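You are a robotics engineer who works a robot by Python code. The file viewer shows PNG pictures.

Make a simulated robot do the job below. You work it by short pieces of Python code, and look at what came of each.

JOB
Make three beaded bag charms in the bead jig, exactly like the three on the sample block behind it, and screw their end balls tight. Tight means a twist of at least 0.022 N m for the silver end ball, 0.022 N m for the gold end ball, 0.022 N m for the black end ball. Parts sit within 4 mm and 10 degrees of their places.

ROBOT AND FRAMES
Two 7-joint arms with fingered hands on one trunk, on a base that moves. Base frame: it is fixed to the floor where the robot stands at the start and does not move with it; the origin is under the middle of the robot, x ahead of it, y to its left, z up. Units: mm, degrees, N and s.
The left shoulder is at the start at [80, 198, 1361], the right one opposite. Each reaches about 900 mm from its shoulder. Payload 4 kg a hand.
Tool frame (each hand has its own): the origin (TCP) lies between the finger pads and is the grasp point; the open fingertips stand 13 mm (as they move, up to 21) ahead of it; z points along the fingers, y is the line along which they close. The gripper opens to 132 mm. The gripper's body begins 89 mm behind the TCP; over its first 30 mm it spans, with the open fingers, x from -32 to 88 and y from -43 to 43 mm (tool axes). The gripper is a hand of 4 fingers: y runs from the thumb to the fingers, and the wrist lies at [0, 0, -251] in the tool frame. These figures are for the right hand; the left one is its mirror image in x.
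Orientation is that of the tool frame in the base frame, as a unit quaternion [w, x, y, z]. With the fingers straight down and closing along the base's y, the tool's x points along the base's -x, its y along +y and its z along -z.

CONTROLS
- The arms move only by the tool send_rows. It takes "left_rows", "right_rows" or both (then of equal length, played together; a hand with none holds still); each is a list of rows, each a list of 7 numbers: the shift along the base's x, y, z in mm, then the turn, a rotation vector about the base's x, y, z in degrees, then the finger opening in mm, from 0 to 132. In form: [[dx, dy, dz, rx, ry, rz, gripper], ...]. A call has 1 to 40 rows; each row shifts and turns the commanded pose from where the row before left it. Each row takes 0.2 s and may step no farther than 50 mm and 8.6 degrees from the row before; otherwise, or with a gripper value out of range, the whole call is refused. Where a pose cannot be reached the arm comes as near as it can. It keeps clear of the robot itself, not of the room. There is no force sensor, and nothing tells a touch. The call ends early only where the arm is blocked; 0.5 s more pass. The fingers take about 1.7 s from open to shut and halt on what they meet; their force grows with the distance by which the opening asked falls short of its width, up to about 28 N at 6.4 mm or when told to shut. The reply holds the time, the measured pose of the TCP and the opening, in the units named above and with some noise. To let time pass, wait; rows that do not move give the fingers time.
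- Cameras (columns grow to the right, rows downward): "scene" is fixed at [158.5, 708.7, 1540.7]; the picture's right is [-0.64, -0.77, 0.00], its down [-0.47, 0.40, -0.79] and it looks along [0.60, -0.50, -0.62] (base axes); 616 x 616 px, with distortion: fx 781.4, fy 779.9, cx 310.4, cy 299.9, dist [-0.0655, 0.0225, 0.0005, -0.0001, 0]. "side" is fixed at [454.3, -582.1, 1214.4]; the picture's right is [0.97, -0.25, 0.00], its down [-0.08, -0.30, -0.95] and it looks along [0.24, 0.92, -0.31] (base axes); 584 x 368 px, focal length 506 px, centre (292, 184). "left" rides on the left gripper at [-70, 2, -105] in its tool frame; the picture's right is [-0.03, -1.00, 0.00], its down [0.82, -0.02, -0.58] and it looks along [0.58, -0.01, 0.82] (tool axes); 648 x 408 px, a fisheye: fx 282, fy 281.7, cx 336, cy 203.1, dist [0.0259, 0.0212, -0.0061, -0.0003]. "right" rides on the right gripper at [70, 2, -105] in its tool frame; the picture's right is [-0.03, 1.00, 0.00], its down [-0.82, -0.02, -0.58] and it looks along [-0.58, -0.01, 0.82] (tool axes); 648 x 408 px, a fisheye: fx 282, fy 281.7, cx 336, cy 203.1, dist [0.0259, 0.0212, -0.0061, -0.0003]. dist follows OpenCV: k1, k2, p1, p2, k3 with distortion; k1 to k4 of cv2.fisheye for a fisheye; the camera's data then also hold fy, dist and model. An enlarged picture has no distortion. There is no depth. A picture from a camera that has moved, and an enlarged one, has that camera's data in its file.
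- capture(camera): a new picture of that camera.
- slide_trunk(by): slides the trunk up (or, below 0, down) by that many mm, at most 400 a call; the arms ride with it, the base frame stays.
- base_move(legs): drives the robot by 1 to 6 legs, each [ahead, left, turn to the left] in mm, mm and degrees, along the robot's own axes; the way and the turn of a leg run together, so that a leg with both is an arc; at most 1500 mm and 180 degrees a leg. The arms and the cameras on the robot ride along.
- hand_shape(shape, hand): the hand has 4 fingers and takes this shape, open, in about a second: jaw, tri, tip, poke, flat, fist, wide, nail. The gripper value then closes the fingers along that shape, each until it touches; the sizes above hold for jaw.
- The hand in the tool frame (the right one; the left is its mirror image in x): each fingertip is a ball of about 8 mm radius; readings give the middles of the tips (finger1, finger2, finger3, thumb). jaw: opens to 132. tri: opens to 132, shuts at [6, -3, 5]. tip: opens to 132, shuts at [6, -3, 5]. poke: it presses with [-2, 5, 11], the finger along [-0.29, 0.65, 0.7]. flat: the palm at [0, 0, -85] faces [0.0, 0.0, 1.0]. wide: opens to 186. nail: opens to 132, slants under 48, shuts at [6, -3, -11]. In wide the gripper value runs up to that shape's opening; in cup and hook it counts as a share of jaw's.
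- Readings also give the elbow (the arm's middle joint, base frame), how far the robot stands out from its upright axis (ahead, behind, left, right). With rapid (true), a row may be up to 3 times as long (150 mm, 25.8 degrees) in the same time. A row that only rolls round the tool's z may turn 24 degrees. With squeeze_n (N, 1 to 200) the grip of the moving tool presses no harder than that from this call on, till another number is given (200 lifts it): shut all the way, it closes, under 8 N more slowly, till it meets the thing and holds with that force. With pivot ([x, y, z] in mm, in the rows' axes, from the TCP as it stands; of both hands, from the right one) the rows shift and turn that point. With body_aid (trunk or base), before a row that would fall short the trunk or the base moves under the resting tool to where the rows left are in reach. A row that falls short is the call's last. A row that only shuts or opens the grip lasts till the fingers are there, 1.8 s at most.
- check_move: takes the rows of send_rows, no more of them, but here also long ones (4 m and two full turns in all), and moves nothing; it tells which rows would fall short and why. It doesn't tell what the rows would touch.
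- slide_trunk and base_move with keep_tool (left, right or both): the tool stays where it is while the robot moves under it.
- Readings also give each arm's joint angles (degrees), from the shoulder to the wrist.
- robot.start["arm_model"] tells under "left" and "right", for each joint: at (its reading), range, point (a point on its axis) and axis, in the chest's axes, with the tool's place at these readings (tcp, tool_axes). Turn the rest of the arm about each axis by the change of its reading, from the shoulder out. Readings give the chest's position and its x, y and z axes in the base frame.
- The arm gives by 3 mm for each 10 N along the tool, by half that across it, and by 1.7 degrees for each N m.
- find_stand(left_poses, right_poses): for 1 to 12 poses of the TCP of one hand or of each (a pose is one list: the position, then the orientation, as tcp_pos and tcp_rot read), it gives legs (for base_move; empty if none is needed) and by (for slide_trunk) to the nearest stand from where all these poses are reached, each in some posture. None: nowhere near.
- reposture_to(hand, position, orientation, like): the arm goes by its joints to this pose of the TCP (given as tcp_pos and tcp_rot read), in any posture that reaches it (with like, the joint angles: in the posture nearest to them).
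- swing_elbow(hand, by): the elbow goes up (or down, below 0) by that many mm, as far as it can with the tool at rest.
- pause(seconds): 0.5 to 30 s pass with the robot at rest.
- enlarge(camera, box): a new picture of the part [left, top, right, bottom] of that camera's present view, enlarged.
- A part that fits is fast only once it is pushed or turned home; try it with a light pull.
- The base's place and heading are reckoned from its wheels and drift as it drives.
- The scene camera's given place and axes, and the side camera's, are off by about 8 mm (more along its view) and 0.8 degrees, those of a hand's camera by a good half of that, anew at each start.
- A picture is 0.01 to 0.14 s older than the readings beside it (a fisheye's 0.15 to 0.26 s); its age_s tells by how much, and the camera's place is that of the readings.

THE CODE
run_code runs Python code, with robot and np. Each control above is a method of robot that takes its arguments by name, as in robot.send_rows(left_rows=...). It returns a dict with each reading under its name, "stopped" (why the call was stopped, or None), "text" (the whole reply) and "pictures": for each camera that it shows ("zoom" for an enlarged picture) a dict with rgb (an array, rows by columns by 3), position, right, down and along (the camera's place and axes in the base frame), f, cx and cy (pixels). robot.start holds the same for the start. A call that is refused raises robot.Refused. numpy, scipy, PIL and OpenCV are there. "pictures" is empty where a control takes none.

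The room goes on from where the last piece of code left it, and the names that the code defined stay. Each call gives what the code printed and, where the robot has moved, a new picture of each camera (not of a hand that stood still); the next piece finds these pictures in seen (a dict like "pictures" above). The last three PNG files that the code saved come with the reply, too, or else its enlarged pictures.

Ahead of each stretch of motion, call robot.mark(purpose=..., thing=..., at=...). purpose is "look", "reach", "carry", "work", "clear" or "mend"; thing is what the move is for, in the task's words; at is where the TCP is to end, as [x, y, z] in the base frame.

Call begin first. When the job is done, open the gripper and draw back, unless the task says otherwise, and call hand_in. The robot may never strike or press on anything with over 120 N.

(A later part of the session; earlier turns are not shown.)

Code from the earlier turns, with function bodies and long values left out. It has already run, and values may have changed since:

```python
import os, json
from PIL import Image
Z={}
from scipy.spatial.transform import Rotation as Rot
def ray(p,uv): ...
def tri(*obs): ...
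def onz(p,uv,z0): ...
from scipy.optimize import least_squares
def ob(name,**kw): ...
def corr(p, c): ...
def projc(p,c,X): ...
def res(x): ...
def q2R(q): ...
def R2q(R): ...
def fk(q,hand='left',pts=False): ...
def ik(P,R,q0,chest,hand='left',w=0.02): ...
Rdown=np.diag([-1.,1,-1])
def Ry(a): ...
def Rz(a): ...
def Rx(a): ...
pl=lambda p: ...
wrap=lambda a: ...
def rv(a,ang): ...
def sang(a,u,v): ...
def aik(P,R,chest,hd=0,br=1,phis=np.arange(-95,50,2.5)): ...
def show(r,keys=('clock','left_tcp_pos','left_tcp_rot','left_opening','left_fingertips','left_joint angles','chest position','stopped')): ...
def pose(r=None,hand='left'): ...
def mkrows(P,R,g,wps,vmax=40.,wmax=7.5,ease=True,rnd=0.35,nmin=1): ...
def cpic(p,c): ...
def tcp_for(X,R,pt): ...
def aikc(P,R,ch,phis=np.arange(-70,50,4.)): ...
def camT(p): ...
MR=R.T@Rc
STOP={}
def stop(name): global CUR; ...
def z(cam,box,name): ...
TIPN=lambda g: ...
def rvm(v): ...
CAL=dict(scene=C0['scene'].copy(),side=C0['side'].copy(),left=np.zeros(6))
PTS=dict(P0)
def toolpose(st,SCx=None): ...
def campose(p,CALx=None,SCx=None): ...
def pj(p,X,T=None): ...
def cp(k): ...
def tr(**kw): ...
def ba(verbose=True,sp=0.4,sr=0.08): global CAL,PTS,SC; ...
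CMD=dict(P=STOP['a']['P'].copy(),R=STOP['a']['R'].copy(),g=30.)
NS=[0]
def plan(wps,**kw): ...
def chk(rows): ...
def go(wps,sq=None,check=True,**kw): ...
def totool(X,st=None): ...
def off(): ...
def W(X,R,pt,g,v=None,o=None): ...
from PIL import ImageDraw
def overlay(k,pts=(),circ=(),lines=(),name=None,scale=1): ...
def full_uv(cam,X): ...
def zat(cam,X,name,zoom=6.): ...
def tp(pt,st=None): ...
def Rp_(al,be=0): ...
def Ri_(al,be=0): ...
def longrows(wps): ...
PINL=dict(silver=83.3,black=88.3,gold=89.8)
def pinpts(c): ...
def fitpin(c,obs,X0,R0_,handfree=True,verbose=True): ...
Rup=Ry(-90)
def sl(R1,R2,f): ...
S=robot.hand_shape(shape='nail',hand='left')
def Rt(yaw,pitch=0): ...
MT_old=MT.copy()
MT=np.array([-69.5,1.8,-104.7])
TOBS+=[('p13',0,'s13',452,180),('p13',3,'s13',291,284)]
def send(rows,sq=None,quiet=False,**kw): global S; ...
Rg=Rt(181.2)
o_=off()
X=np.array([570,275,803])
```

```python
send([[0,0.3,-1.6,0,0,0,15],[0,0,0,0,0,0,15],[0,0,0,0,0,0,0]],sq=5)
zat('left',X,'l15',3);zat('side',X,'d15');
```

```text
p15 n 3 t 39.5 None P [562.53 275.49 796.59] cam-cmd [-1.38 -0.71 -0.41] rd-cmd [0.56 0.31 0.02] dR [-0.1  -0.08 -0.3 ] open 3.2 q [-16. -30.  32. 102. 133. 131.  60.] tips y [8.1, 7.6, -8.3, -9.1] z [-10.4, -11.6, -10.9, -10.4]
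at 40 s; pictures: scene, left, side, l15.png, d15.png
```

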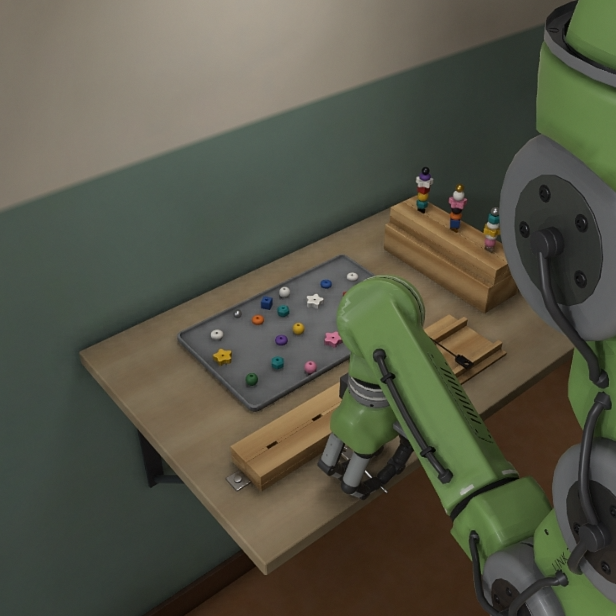

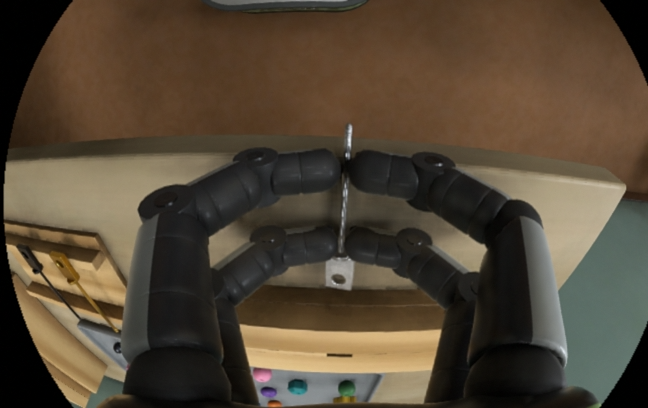

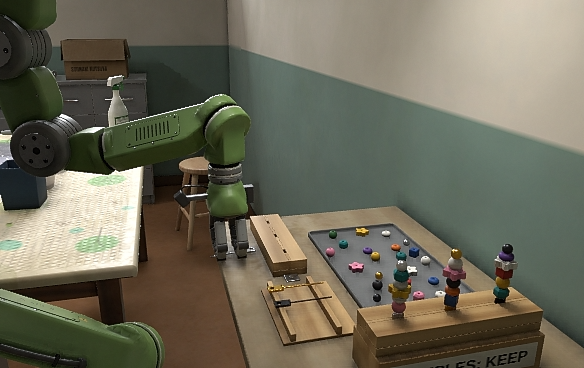

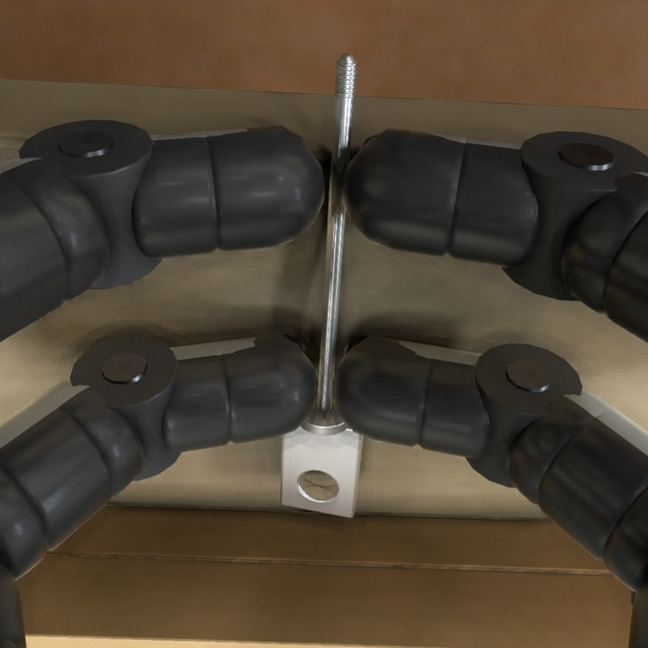

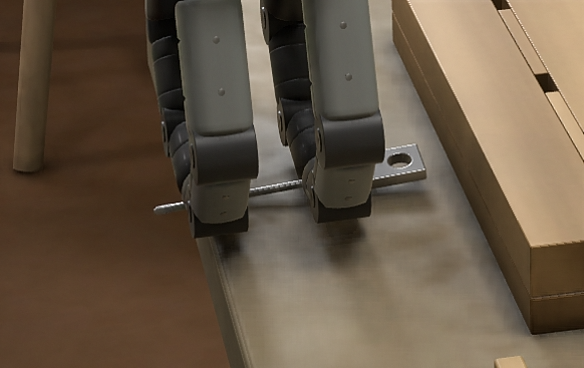

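```python
def wait(s=0.5,quiet=False):
    global S
    S=robot.pause(seconds=s);NS[0]+=1;st=stop('p%d'%NS[0]);st['cmd']=(CMD['P'].copy(),CMD['R'].copy());st['rd']=pose();st['Pc']=st['P'].copy();st['P']=(st['P']+st['rd'][0])/2
    if not quiet:print(CUR,'t',S['clock'],'P',st['P'],'open',S['left_opening'],'tips y',[t[1] for t in S['left_fingertips']],'z',[t[2] for t in S['left_fingertips']])
print(Z['l15']['age_s'])
wait(0.6)
zat('left',X,'l16',3);print(Z['l16']['age_s'])
```

```text
0.242
p16 t 40.2 P [562.52 275.39 796.71] open 0.0 tips y [6.1, 5.9, -7.0, -6.8] z [-11.5, -11.2, -11.5, -11.4]
0.245
at 40 s; pictures: scene, side, l16.png
```

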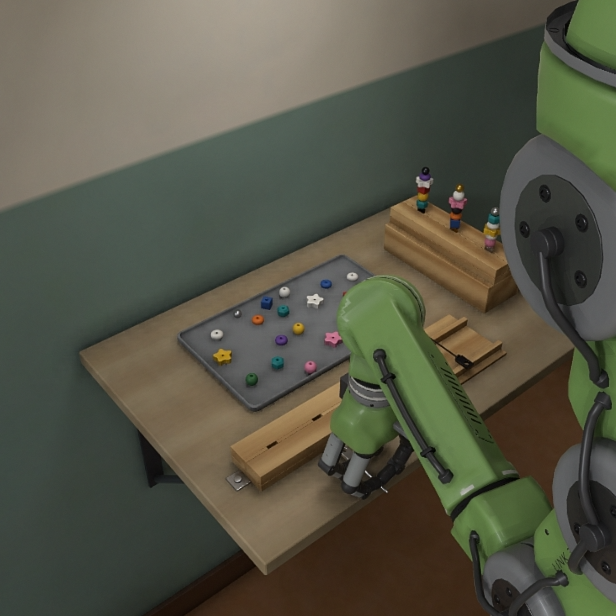

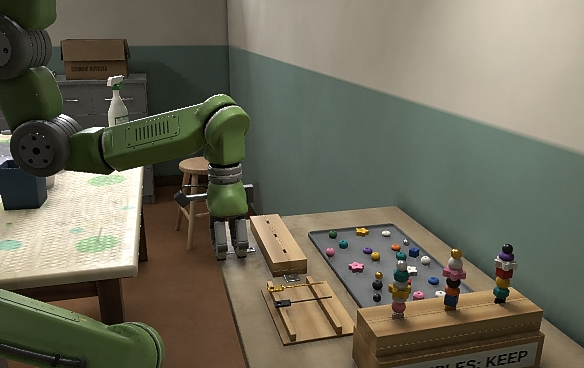

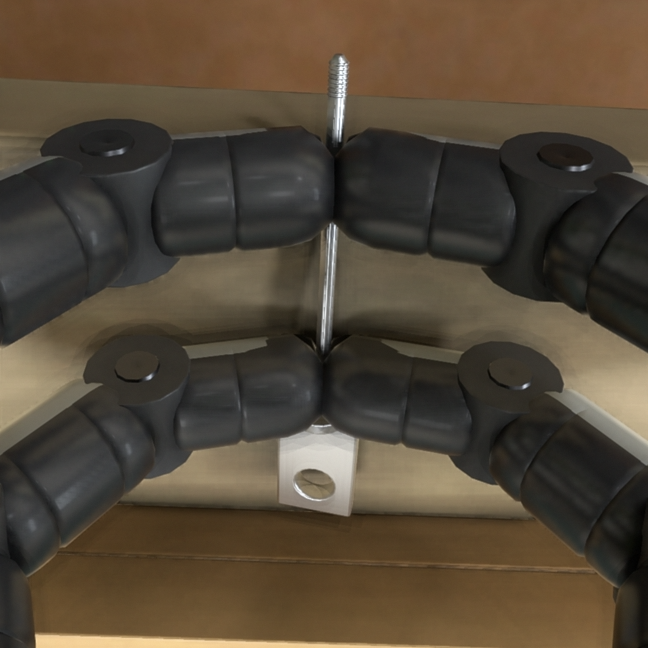

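```python
robot.mark(purpose='carry',thing='silver pin',at=[660,349,860])
send([[0,0,d,0,0,0,0] for d in (4,6,6,0,0)])
X=np.array([570,275,819])
zat('left',X,'l17',3);zat('side',X,'d17');zat('scene',X,'s17');
```

```text
p17 n 5 t 41.3 None P [561.93 276.34 810.78] cam-cmd [-2.28  0.58 -2.22] rd-cmd [ 0.26  0.71 -1.78] dR [-0.19 -0.08 -0.33] open 0.0 q [-16. -31.  35. 103. 130. 135.  57.] tips y [6.1, 5.5, -5.9, -6.8] z [-11.5, -11.3, -11.7, -11.4]
at 41 s; pictures: scene, left, side, l17.png, d17.png, s17.png
```

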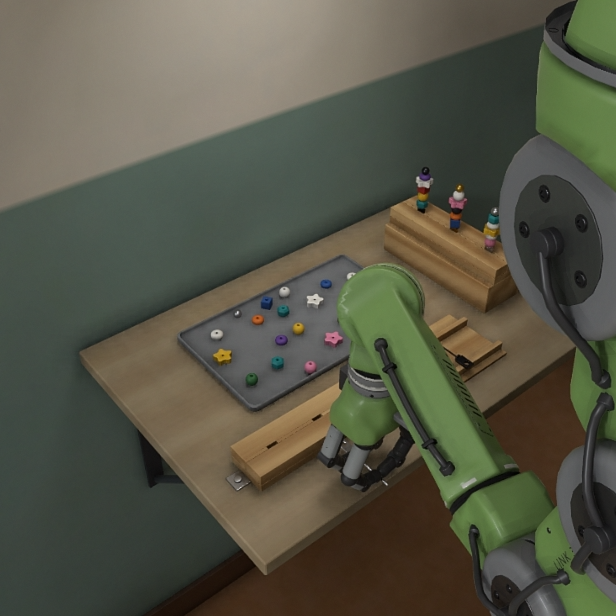

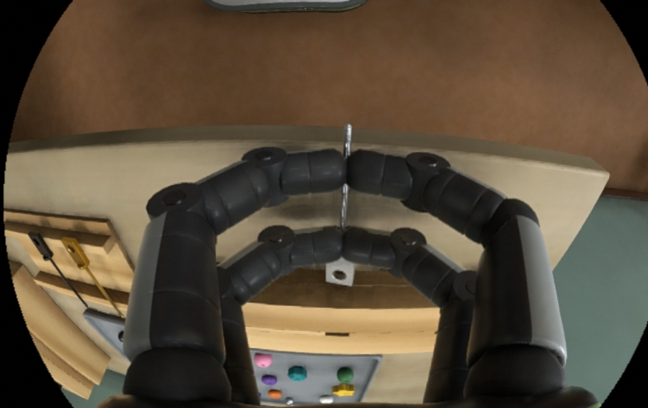

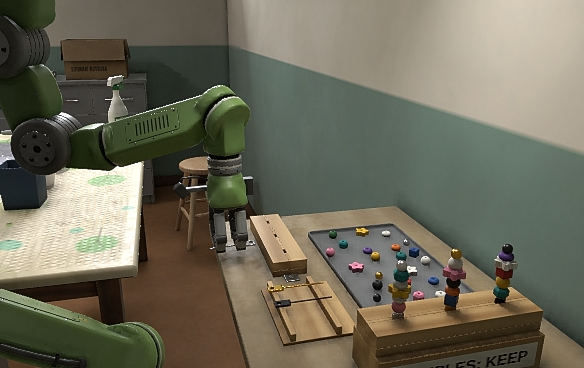

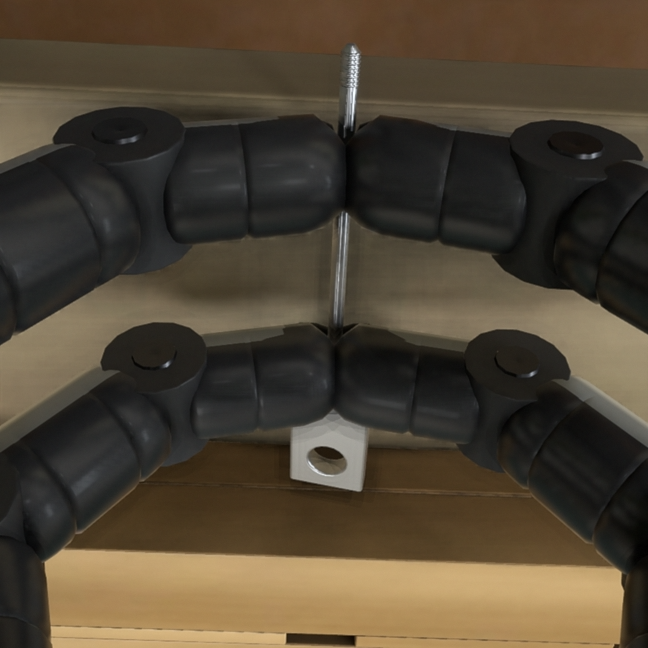

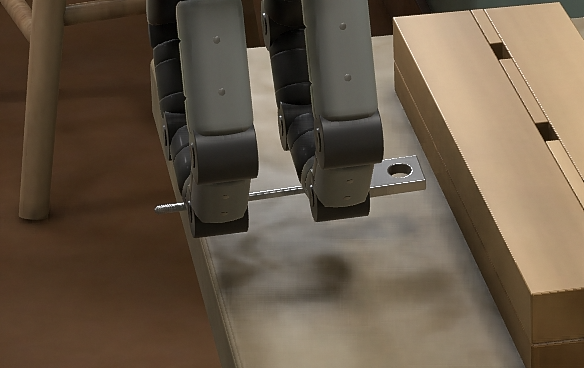

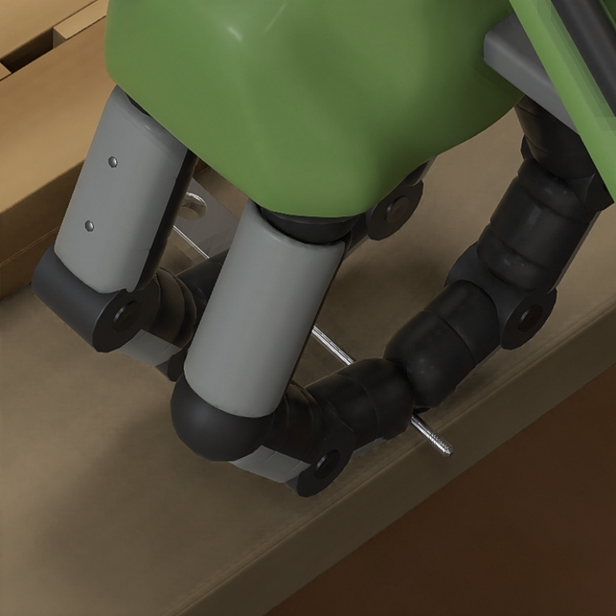

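```python
wait(2.0)
zat('left',X,'l18',3);zat('side',X,'d18');
```

```text
p18 t 43.3 P [562.06 276.17 810.82] open 0.0 tips y [6.1, 5.5, -5.9, -6.8] z [-11.5, -11.3, -11.7, -11.4]
at 43 s; pictures: scene, side, l18.png, d18.png
```

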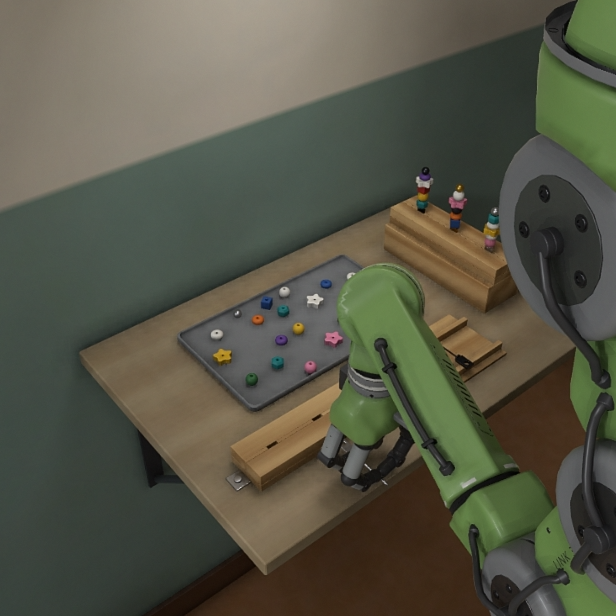

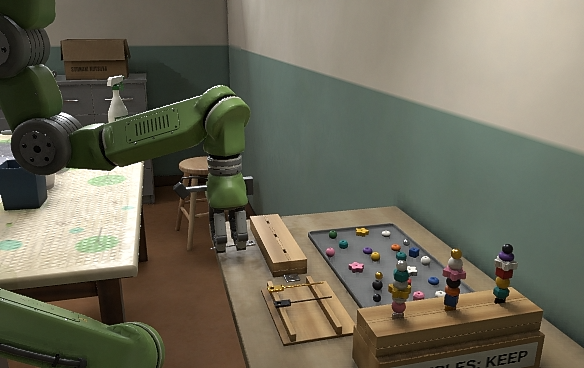

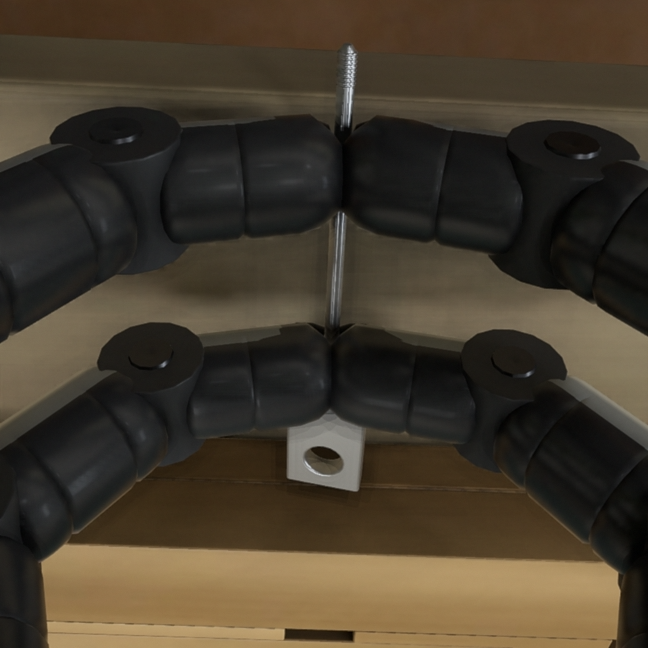

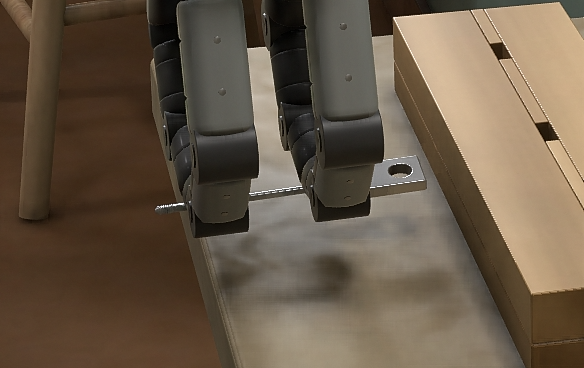

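```python
Xp,Rpin,hc=fitpin('silver',[('l18','rp',(287,479)),('l18','rm',(359,490)),('l18','hole',(323,461)),('l18','tip',(349,45)),('l18','axis',(335,280)),('d18','tip',(155,208)),('d18','hole',(400,170)),('d18','rm',(416,155)),('d18','rp',(426,180)),('d18','rpb',(426,189)),('d18','axis',(280,191)),('s17','tip',(451,453)),('s17','hole',(192,206))],[611,276,816],Rz(180))
P,R=toolpose(CUR);pin_t=R.T@(Xp-P-hc);pin_R=R.T@Rpin
print('in tool',pin_t,pin_R)
Rh=Rup@pin_R.T;print('hand axes at insertion',Rh)
SLOT=dict(silver=np.array([651.9,348.8,826.9]),gold=np.array([652.1,278.9,826.9]),black=np.array([652.3,209,826.9]))
T_=SLOT['silver'];o_=(np.array([-0.8,0.3,-0.3]),np.eye(3))
wps=[W([590,270,850],Rt(165),np.zeros(3),0,o=o_),W([650,250,875],Rt(90,10),np.zeros(3),0,o=o_),W([665,240,890],Rt(25,45),np.zeros(3),0,o=o_),W(T_+[0,-70,22],Rz(8)@Ry(8)@Rh,pin_t,0,o=o_),W(T_+[0,-8,15],Rh,pin_t,0,o=o_),W(T_+[0,0,7],Rh,pin_t,0,10,o=o_)]
rows=plan(wps,vmax=30,wmax=7.5);print(len(rows),chk(rows))
def trace(rows,pts):
    P,R=CMD['P'].copy(),CMD['R'].copy();out=[]
    for r_ in rows:
        P=P+r_[:3];R=rvm(r_[3:6])@R;out.append([P+R@np.array(p,float) for p in pts])
    return np.array(out)
print(trace(rows,[pin_t,[0,0,-251]])[::2].reshape(-1,6).round())
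```

```text
pin end [610.98 276.85 818.06] axis [-99.9  -1.4  -2.8] width dir [  1.8 -98.7 -15.9] hand corr [-0.52 -0.81  0.32] res [-1.4  0.3 -0.1  0.8  0.5 -1.   0.  -0.2 -0.2 -0.2  0.4 -0.9  0.1  0.2  0.2 -0.8 -0.7 -0.6  1.   0.5 -0.2 -1.1 -1.9 -0.2 -0.7 -1.2  0.5]
in tool [49.51 -0.25 -6.59] [[-1.   -0.01 -0.02]
 [-0.01  0.99  0.16]
 [ 0.02  0.16 -0.99]]
hand axes at insertion [[ 0.02 -0.16  0.99]
 [-0.01  0.99  0.16]
 [-1.   -0.01  0.02]]
32 True
[[ 617.  274.  825.  566.  275. 1069.]
 [ 638.  257.  854.  590.  270. 1099.]
 [ 646.  241.  860.  607.  258. 1106.]
 [ 650.  227.  863.  622.  245. 1111.]
 [ 652.  215.  867.  634.  231. 1115.]
 [ 652.  206.  870.  643.  219. 1119.]
 [ 650.  200.  873.  650.  207. 1122.]
 [ 644.  199.  871.  625.  181. 1119.]
 [ 637.  202.  867.  595.  163. 1110.]
 [ 632.  207.  864.  563.  154. 1098.]
 [ 630.  215.  862.  531.  155. 1083.]
 [ 630.  225.  859.  501.  166. 1064.]
 [ 638.  246.  853.  462.  176. 1016.]
 [ 647.  267.  850.  435.  194.  959.]
 [ 653.  307.  846.  418.  249.  908.]
 [ 653.  346.  837.  410.  307.  881.]]
at 43 s; pictures: scene, side
```

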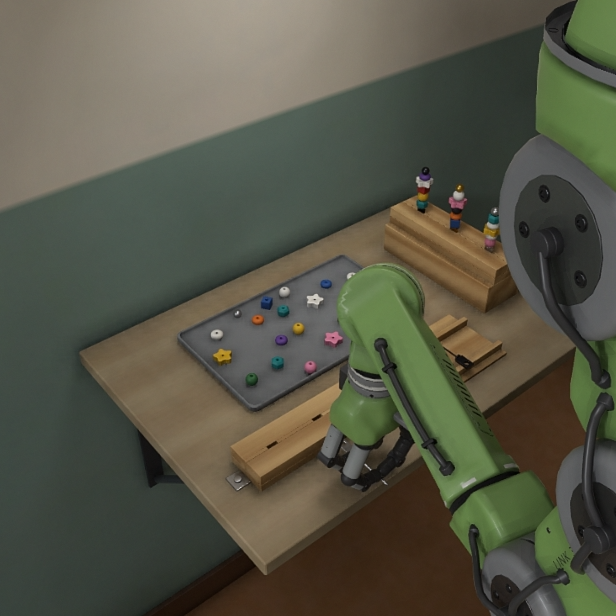

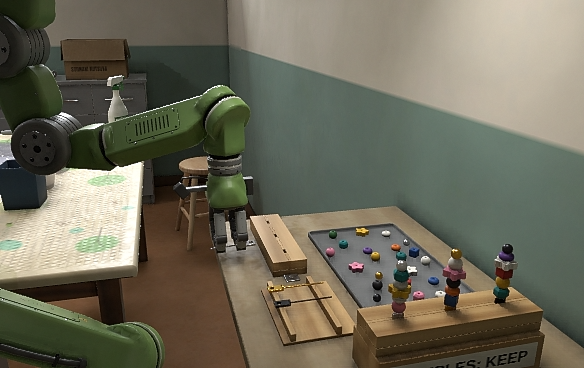

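```python
wps=[(CMD['P']+[0,0,28],CMD['R'],0)]+[W([595,268,860],Rt(160),np.zeros(3),0,o=o_)]+wps[1:]
def still(g,n=1): return [[0,0,0,0,0,0,g]]*n
rows=plan(wps,vmax=30,wmax=7.5)+still(0,2);print(len(rows))
assert chk(rows)
robot.mark(purpose='carry',thing='silver pin',at=list(tcp_for(T_-[0,0,15],Rh,pin_t)))
send(rows)
X=T_+[0,0,12]
zat('side',X,'d19');zat('scene',X,'s19');zat('left',X,'l19',4);print(tp(pin_t))
```

```text
35
p19 n 35 t 50.4 None P [656.07 350.43 884.22] cam-cmd [-3.06  0.1   0.7 ] rd-cmd [-0.81  0.45  0.07] dR [0.13 0.17 0.04] open 0.0 q [-22. -49.  28.  86.  42.  46.  32.] tips y [4.8, 5.5, -5.9, -7.9] z [-12.0, -11.3, -11.7, -11.3]
[650.62 348.88 834.6 ]
at 50 s; pictures: scene, left, side, d19.png, s19.png, l19.png
```

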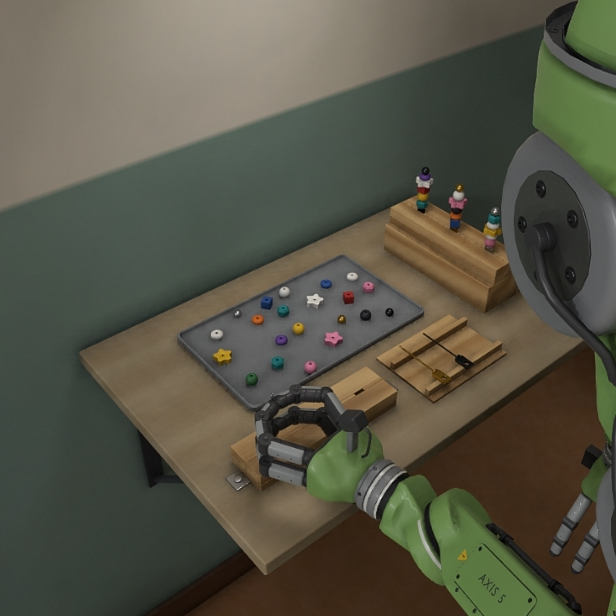

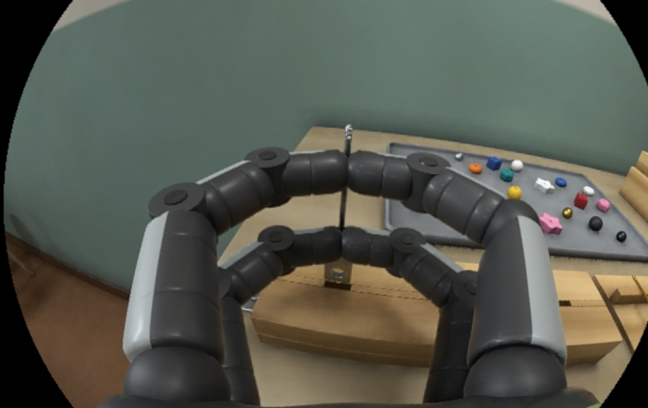

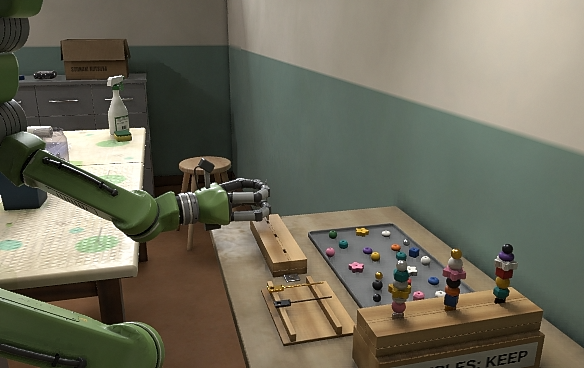

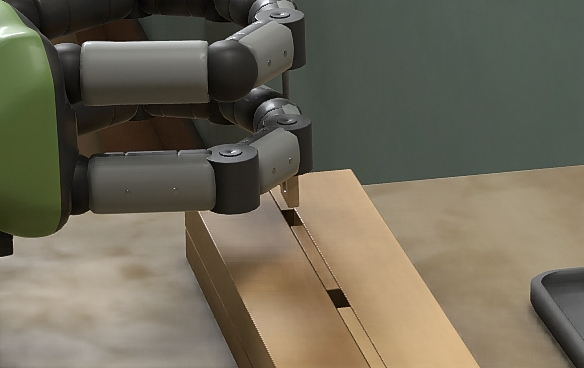

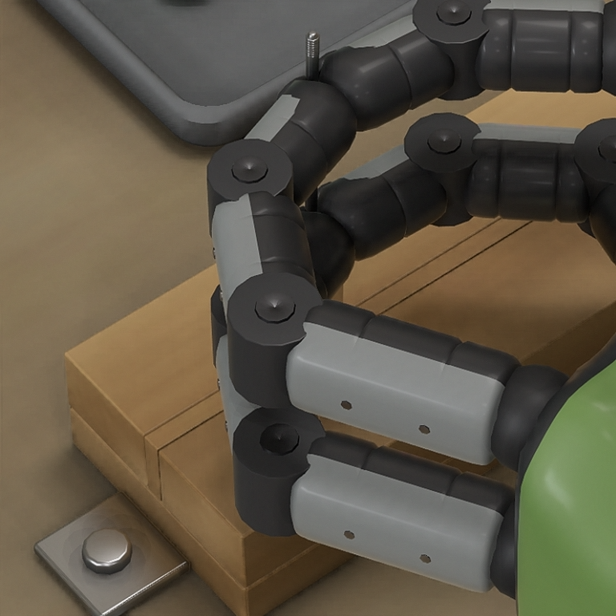

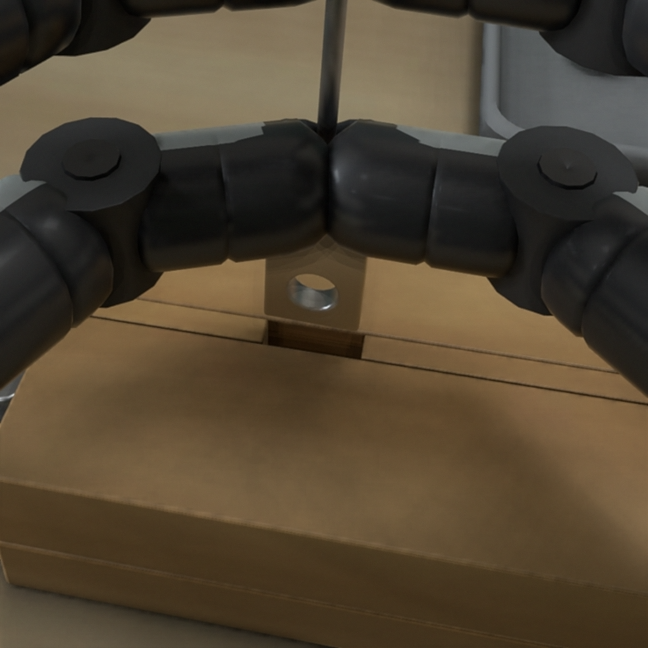

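```python
def crop(k,c,half,sc,gain=1.0,marks=(),lines=()):
    a=Z[k]['rgb'];hw,hh=(half,half) if np.isscalar(half) else half
    x0=int(np.clip(round(c[0]-hw),0,a.shape[1]-2*hw));y0=int(np.clip(round(c[1]-hh),0,a.shape[0]-2*hh))
    b=np.clip(255*(a[y0:y0+2*hh,x0:x0+2*hw]/255.)**(1/gain),0,255).astype(np.uint8)
    im=Image.fromarray(b).resize((2*hw*sc,2*hh*sc),Image.BICUBIC);d=ImageDraw.Draw(im)
    f=lambda u,v:((u-x0+.5)*sc-.5,(v-y0+.5)*sc-.5)
    stp=10 if hw<=45 else 20
    for u in range((x0//stp+1)*stp,x0+2*hw,stp): x,_=f(u,0);d.line([x,0,x,6],fill=(255,255,0));d.text((x-8,7),str(u),fill=(255,255,0))
    for v in range((y0//stp+1)*stp,y0+2*hh,stp): _,y=f(0,v);d.line([0,y,6,y],fill=(255,255,0));d.text((8,y-5),str(v),fill=(255,255,0))
    for X in marks:
        x,y=f(*(pj(Z[k],X) if len(X)==3 else X));d.line([x-5,y,x+5,y],fill=(0,255,0));d.line([x,y-5,x,y+5],fill=(0,255,0))
    for Ls in lines: d.line([f(*pj(Z[k],X)) for X in Ls],fill=(0,255,255))
    print(k,'crop origin',x0,y0,'scale',sc)
    return im
def sheet(ims,name='sheet'):
    Wd=sum(i.width for i in ims);Hd=max(i.height for i in ims);s=Image.new('RGB',(Wd,Hd));x=0
    for i in ims: s.paste(i,(x,0));x+=i.width
    s.save(name+'.png')
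def zq(cam,X,name,zoom=6.):
    p=zat(cam,X,name,zoom);os.remove(name+'.png');return p
def slotc(c,dz=0): return [SLOT[c]+[sx*2.35,sy*7.4,dz] for sx,sy in((1,1),(1,-1),(-1,-1),(-1,1),(1,1))]
zq('left',T_+[0,0,4],'l19b')
sheet([crop('d19',(291,205),(25,32),8,1.4,marks=slotc('silver')),crop('l19b',pj(Z['l19b'],T_+[0,0,4]),(100,85),3,1.7,marks=slotc('silver'))])
```

```text
d19 crop origin 266 173 scale 8
l19b crop origin 221 216 scale 3
at 50 s; pictures: sheet.png
```

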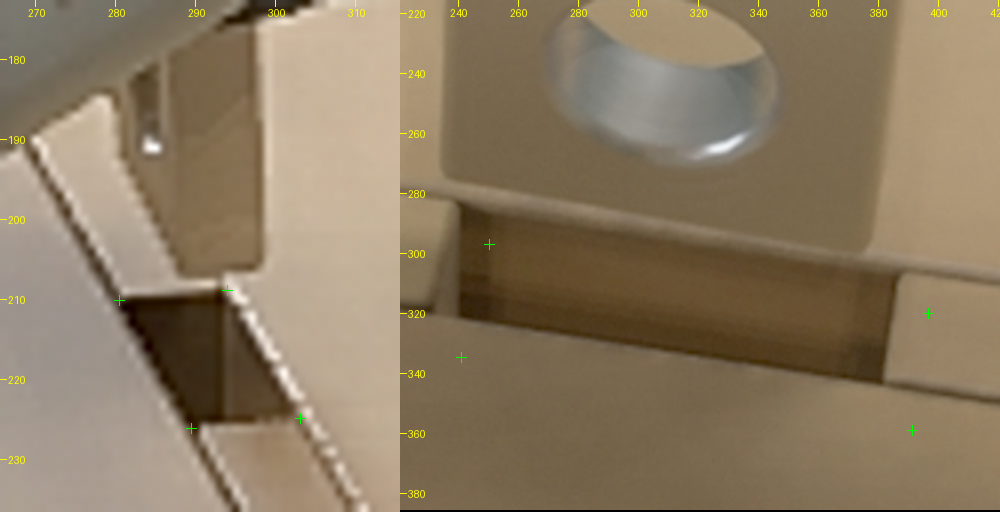

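```python
def pinpts(c,w=6.8,t=1.85): return dict(rp=(0,w,t),rm=(0,-w,t),rpb=(0,w,-t),rmb=(0,-w,-t),hole=(6.9,0,t),holeb=(6.9,0,-t),tip=(PINL[c],0,0),sh0=(24.2,0,0),fp=(22,w,t),fm=(22,-w,t),fpb=(22,w,-t),fmb=(22,-w,-t))
def fitpin(c,obs,X0,R0_,verbose=True,pr=None):
    M=pinpts(c)
    def res(x):
        R=rvm(x[3:6])@R0_;r=[]
        for k,n,uv in obs:
            T=campose(Z[k]);s_=1.
            if Z[k]['cam']=='left':
                c0=toolpose(Z[k]['stop'])[0];Q=rvm(x[9:12]);T=(c0+Q@(T[0]-c0)+x[6:9],Q@T[1]);s_=.6
            if not isinstance(n,str): r+=list((pj(Z[k],n,T)-uv)*s_)
            elif n=='axis':
                a,b=pj(Z[k],x[:3]+R@[25,0,0],T),pj(Z[k],x[:3]+R@[80,0,0],T);d=(b-a)/np.linalg.norm(b-a);e=np.array(uv)-a;r.append((d[0]*e[1]-d[1]*e[0])*s_)
            else: r+=list((pj(Z[k],x[:3]+R@M[n],T)-uv)*s_)
        return np.r_[r,x[6:9]/.9,x[9:12]/.3,x[3:6]/(pr or 20)]
    s=least_squares(res,np.r_[X0,np.zeros(9)],loss='soft_l1')
    R=rvm(s.x[3:6])@R0_
    if verbose:print('pin end',s.x[:3],'axis',R[:,0].round(3)*100,'width dir',R[:,1].round(3)*100,'hand corr',s.x[6:12],'res',s.fun[:-9].round(1))
    return s.x[:3],R,s.x[6:9]
sc_=slotc('silver')
Xp,Rpin,hc=fitpin('silver',[('l19b',sc_[0],(240,282)),('l19b',sc_[1],(386,306)),('l19b',sc_[2],(382,343)),('l19b',sc_[3],(231,320)),('l19b','rp',(234,275)),('l19b','rm',(378,299)),('l19','hole',(314,292)),('l19','axis',(336,5)),
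 ('d19','rm',(288,207)),('d19','rmb',(298.3,206.5)),('d19','rp',(280.5,191)),('d19','axis',(286,85)),('s19','tip',(313,33)),('s19','axis',(313,200))],T_+[0,0,7],Rup)
print('offset to slot',Xp-T_)
```

```text
pin end [651.1  348.87 833.76] axis [ -2.1  -2.  100. ] width dir [  0.6 100.    2. ] hand corr [-0.58 -1.19 -1.17  0.    0.08 -0.04] res [ 0.2  0.3  0.4 -0.5 -0.7  0.5 -0.1 -0.   1.1  0.1 -0.4  0.4 -0.3 -1.  -0.2 -0.1 -0.   0.4 -0.7 -0.7  0.7  0.1  0.2  0.   0.5]
offset to slot [-0.8   0.07  6.86]
at 50 s; pictures: none, as the robot has not moved
```

```python
def rel(dX,dRv,about,g,n=3,tail=2,fr=None):
    """rows: world point 'about' (riding with the tool) shifts by dX, tool turns by dRv about it"""
    P,R=toolpose(CUR);v=P-about;rows=[];fr=fr or {1:[1.],2:[.5,1.],3:[.3,.7,1.],4:[.2,.5,.8,1.],5:[.14,.38,.62,.86,1.]}[n];f0=0
    for f in fr:
        d=np.array(dX)*(f-f0)+rvm(np.array(dRv)*f)@v-rvm(np.array(dRv)*f0)@v
        rows.append([float(a) for a in np.r_[d,np.array(dRv)*(f-f0),g]]);f0=f
    return rows+still(g,tail)
def rvec(R): return np.degrees(Rot.from_matrix(R).as_rotvec())
dRv=rvec(Rup@Rpin.T);print(dRv)
send(rel(T_+[0,0,1.6]-Xp,dRv,Xp-hc,0))
def lookslot(c,tag):
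    T_=SLOT[c];zq('side',T_+[0,0,12],'d'+tag);zq('left',T_+[0,0,4],'l'+tag);zq('scene',T_+[0,0,45],'s'+tag)
    sheet([crop('d'+tag,pj(Z['d'+tag],T_+[0,0,3]),(25,30),8,1.4,marks=slotc(c)),crop('l'+tag,pj(Z['l'+tag],T_+[0,0,2]),(100,80),3,1.7)])
lookslot('silver','20')
```

```text
[-1.14  1.19  0.35]
p20 n 5 t 51.5 None P [658.81 351.58 877.64] cam-cmd [-2.31  0.56 -0.37] rd-cmd [ 0.27  0.41 -1.26] dR [ 0.1  -0.33  0.12] open 0.0 q [-22. -48.  28.  86.  43.  45.  32.] tips y [4.8, 5.5, -5.9, -7.9] z [-12.0, -11.3, -11.7, -11.3]
d20 crop origin 267 179 scale 8
l20 crop origin 221 238 scale 3
at 52 s; pictures: scene, left, side, sheet.png
```

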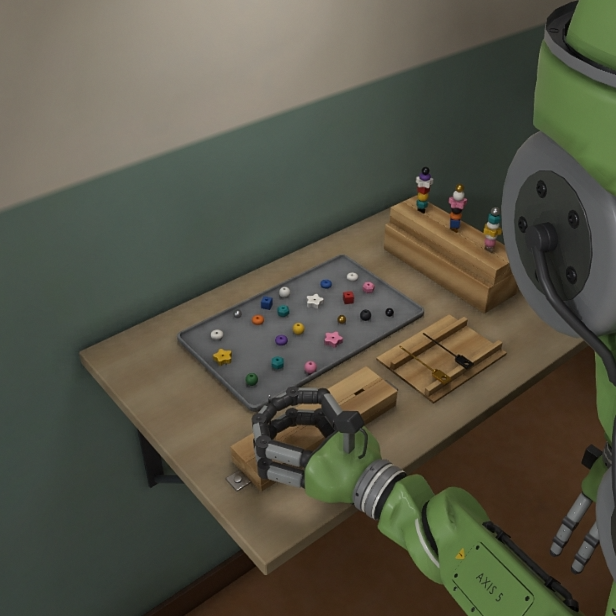

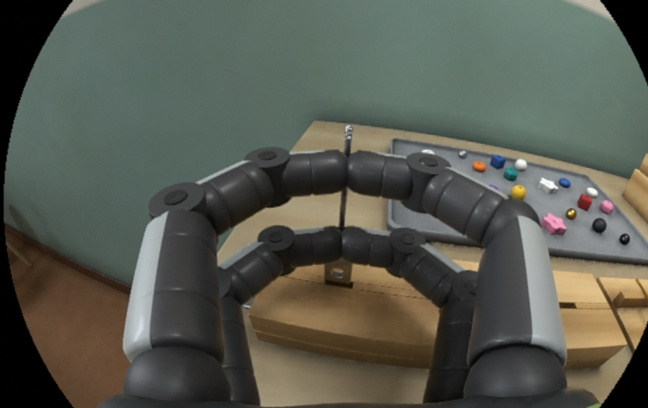

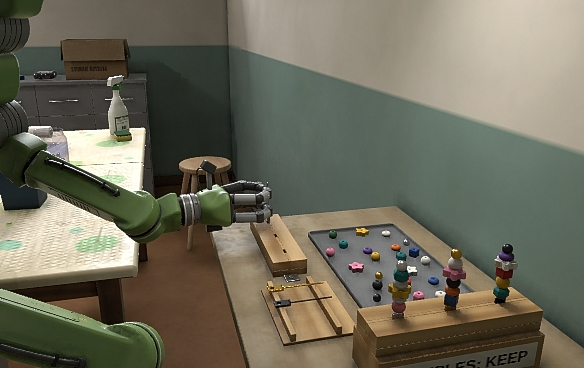

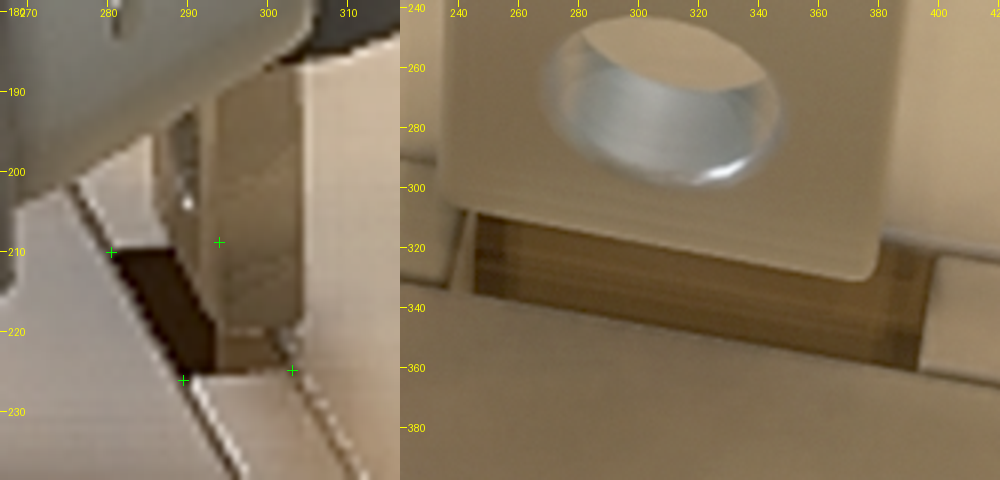

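```python
Xp,Rpin,hc=fitpin('silver',[('l20',sc_[1],(399,323)),('l20',sc_[2],(393,361)),('l20',sc_[3],(236,334)),('l20','rp',(233,305)),('l20','rm',(378,332)),
 ('d20','rm',(293.5,219.8)),('d20','rmb',(304.3,219)),('d20','rp',(286,204))],T_+[0,0,2],Rup,pr=.7)
print('offset to slot',Xp-T_)
```

```text
pin end [653.31 350.03 828.43] axis [  0.1  -0.5 100. ] width dir [  0.4 100.    0.5] hand corr [-0.2  -0.15 -0.32 -0.03 -0.    0.01] res [ 0.2 -0.8 -0.   0.6 -0.1 -0.   0.5  0.3 -0.5 -0.1  0.3 -0.3  0.2 -0.5 -0.4  0.6]
offset to slot [1.41 1.23 1.53]
at 52 s; pictures: none, as the robot has not moved
```

```python
send(rel([-1.4,-1.2,-0.2],[0,0,0],Xp,0,n=1))
lookslot('silver','21')
```

```text
p21 n 3 t 52.2 None P [656.65 350.02 878.27] cam-cmd [-3.42  0.45  0.07] rd-cmd [-0.13 -0.19 -0.06] dR [ 0.08 -0.31  0.07] open 0.0 q [-22. -49.  28.  86.  44.  46.  31.] tips y [4.8, 5.5, -5.9, -7.9] z [-12.0, -11.3, -11.7, -11.3]
d21 crop origin 267 179 scale 8
l21 crop origin 220 240 scale 3
at 52 s; pictures: scene, side, sheet.png
```

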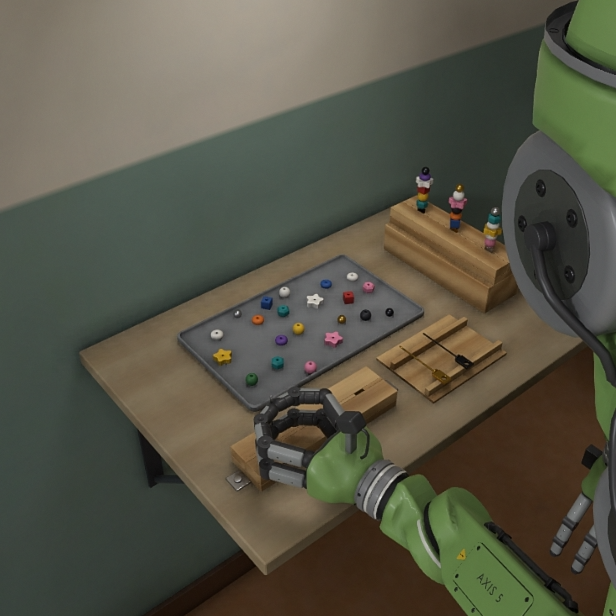

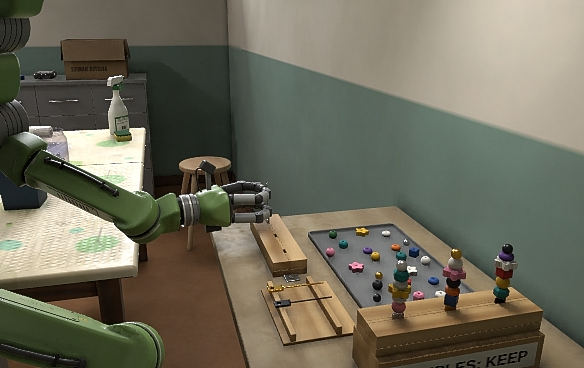

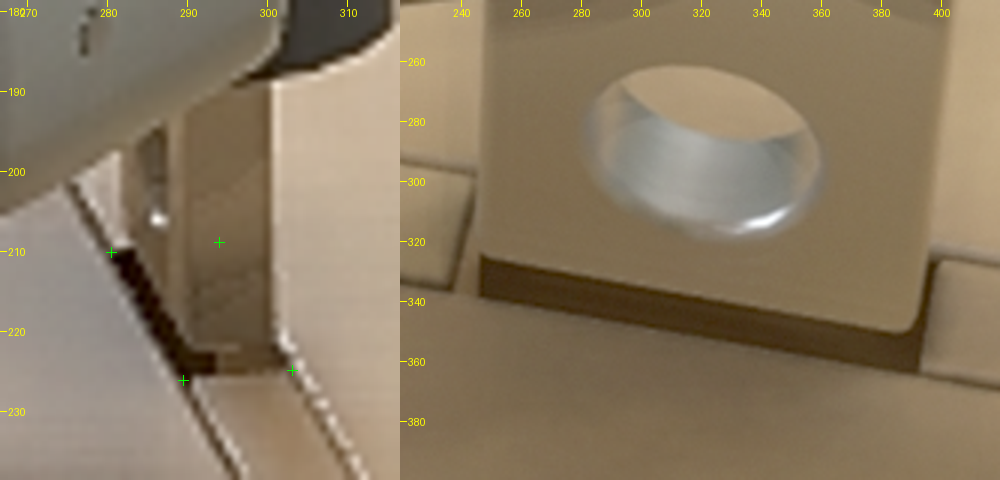

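```python
send([[0,0,-d,0,0,0,0] for d in (1.2,1.6,2.2)]+still(0,1))
lookslot('silver','22')
```

```text
p22 n 4 t 53.1 None P [657.23 350.63 873.06] cam-cmd [-1.77  1.26 -0.24] rd-cmd [-0.63  0.21 -0.16] dR [ 0.03 -0.36  0.11] open 0.0 q [-22. -48.  27.  85.  43.  46.  32.] tips y [4.8, 5.5, -5.9, -7.9] z [-12.0, -12.4, -11.7, -11.3]
d22 crop origin 267 179 scale 8
l22 crop origin 222 239 scale 3
at 53 s; pictures: scene, left, side, sheet.png
```

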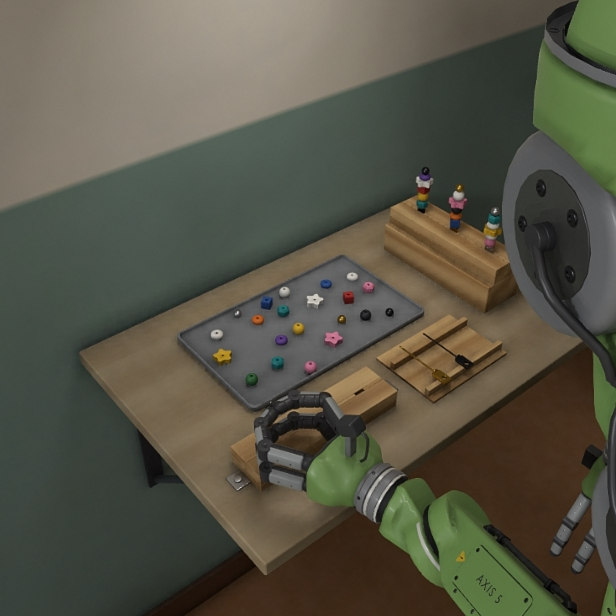

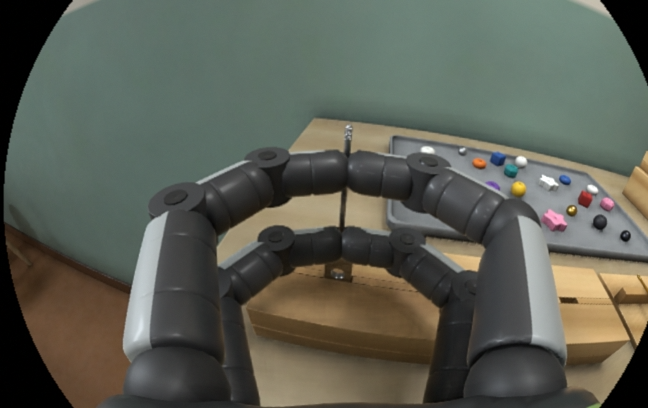

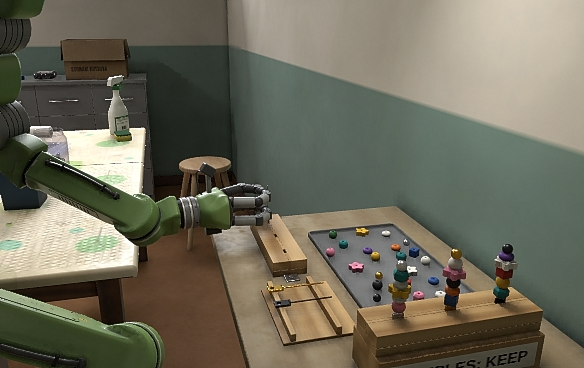

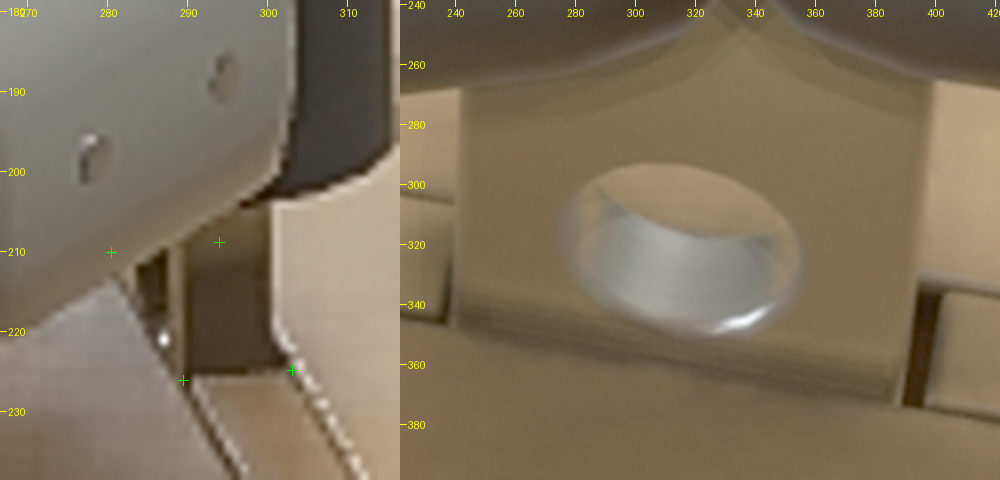

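```python
send([[0.05,-0.1,-d,0,0,0,0] for d in (2.5,4,4,2.2)]+still(0,1))
zat('side',T_+[0,0,35],'d23');zat('left',T_+[0,0,20],'l23',3);zq('scene',T_+[0,0,45],'s23');
```

```text
p23 n 5 t 54.2 None P [657.82 351.2  860.7 ] cam-cmd [-0.19  1.71  0.24] rd-cmd [-1.43  1.71  0.04] dR [ 0.1  -0.45  0.2 ] open 0.0 q [-22. -46.  26.  83.  41.  48.  34.] tips y [4.8, 5.7, -5.8, -7.9] z [-12.0, -12.5, -11.4, -11.3]
at 54 s; pictures: scene, left, side, d23.png, l23.png
```

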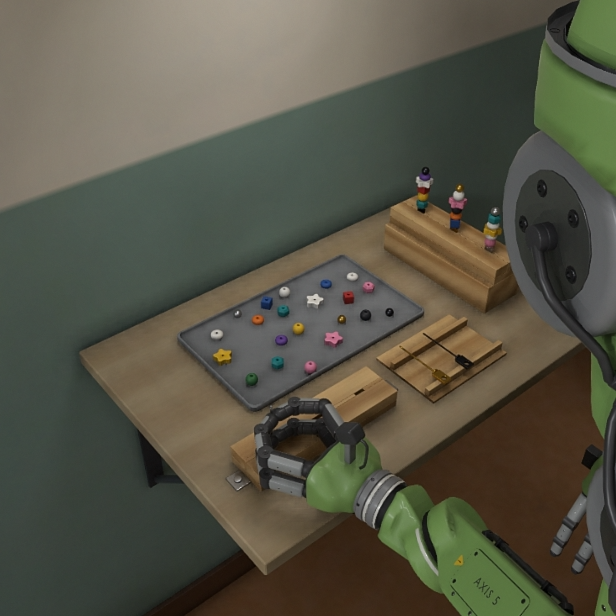

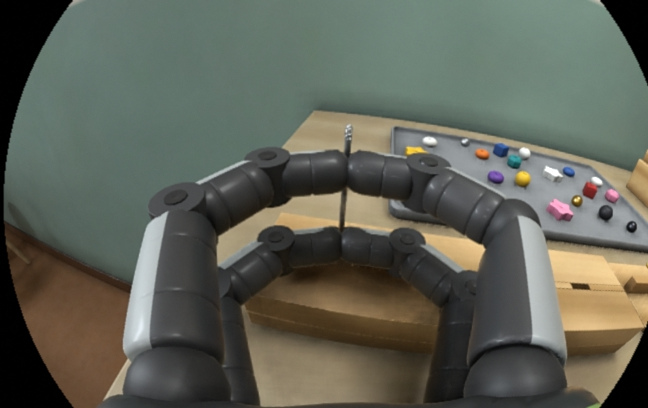

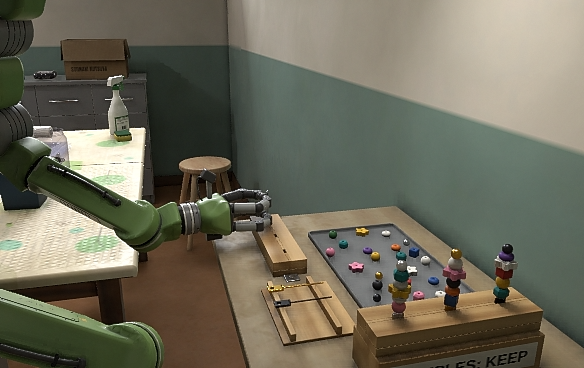

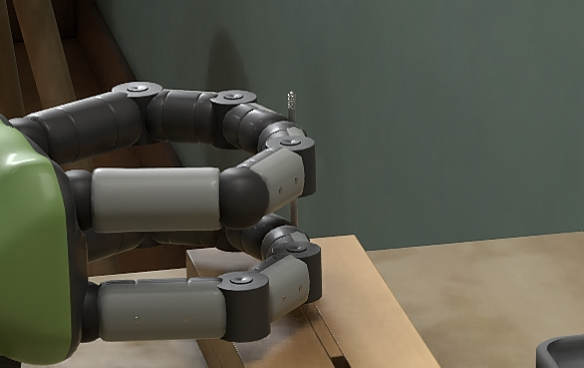

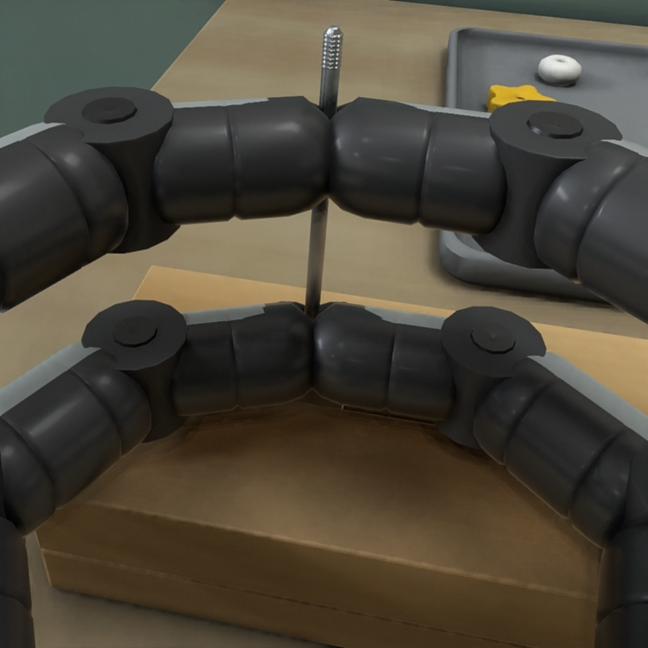

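```python
P,R=toolpose('p14')
for uv in[(36,149),(636,160)]:
    o,d=ray(cp('l14'),uv);o=R.T@(o-P);d=R.T@d;print('DIP',o+d*(-28-o[0])/d[0])
Z0=np.zeros(3);O_=(np.array([-1.,0.5,-0.5]),np.eye(3))
robot.mark(purpose='clear',thing='silver pin',at=list(CMD['P']-28*CMD['R'][:,2]))
send([[0,0,0,0,0,0,16]],quiet=True)
RPn=Ry(-2)@Rdown
Gg=np.array([650,99.1,813.8])
robot.mark(purpose='reach',thing='gold pin',at=list(Gg))
wps=[(CMD['P']-32*CMD['R'][:,2]+[0,0,4],CMD['R'],16,16),W([618,270,885],Rt(10,80),Z0,14,o=O_),W([630,170,880],Rt(5,35),Z0,12,o=O_),W(Gg+[0,5,36],RPn,Z0,11,o=O_),W(Gg+[0,0,13],RPn,Z0,11,14,o=O_)]
rows=plan(wps,vmax=35,wmax=7.8)+still(11,1);assert chk(rows);send(rows,sq=200)
X=np.array([645,99,818]);zat('left',X,'l24',3);zat('side',X+[0,0,10],'d24');zq('scene',X,'s24');zq('side',T_+[0,0,35],'d24b');zq('scene',T_+[0,0,35],'s24b')
sheet([Image.fromarray(Z['d24b']['rgb'][:,200:400]),Image.fromarray(Z['s24b']['rgb'][130:498,200:450])])
```

```text
DIP [-28.    35.34 -20.77]
DIP [-28.   -34.36 -20.25]
p25 n 19 t 60.3 None P [649.04  99.47 826.91] cam-cmd [-3.42  0.64 -1.07] rd-cmd [-0.5  1.1  0.3] dR [0.19 0.17 0.09] open 12.0 q [-37. -12.  56.  55. 137. 122. -95.] tips y [13.3, 13.7, -13.3, -13.7] z [-11.5, -11.1, -10.0, -11.1]
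at 60 s; pictures: scene, left, side, l24.png, d24.png, sheet.png
```

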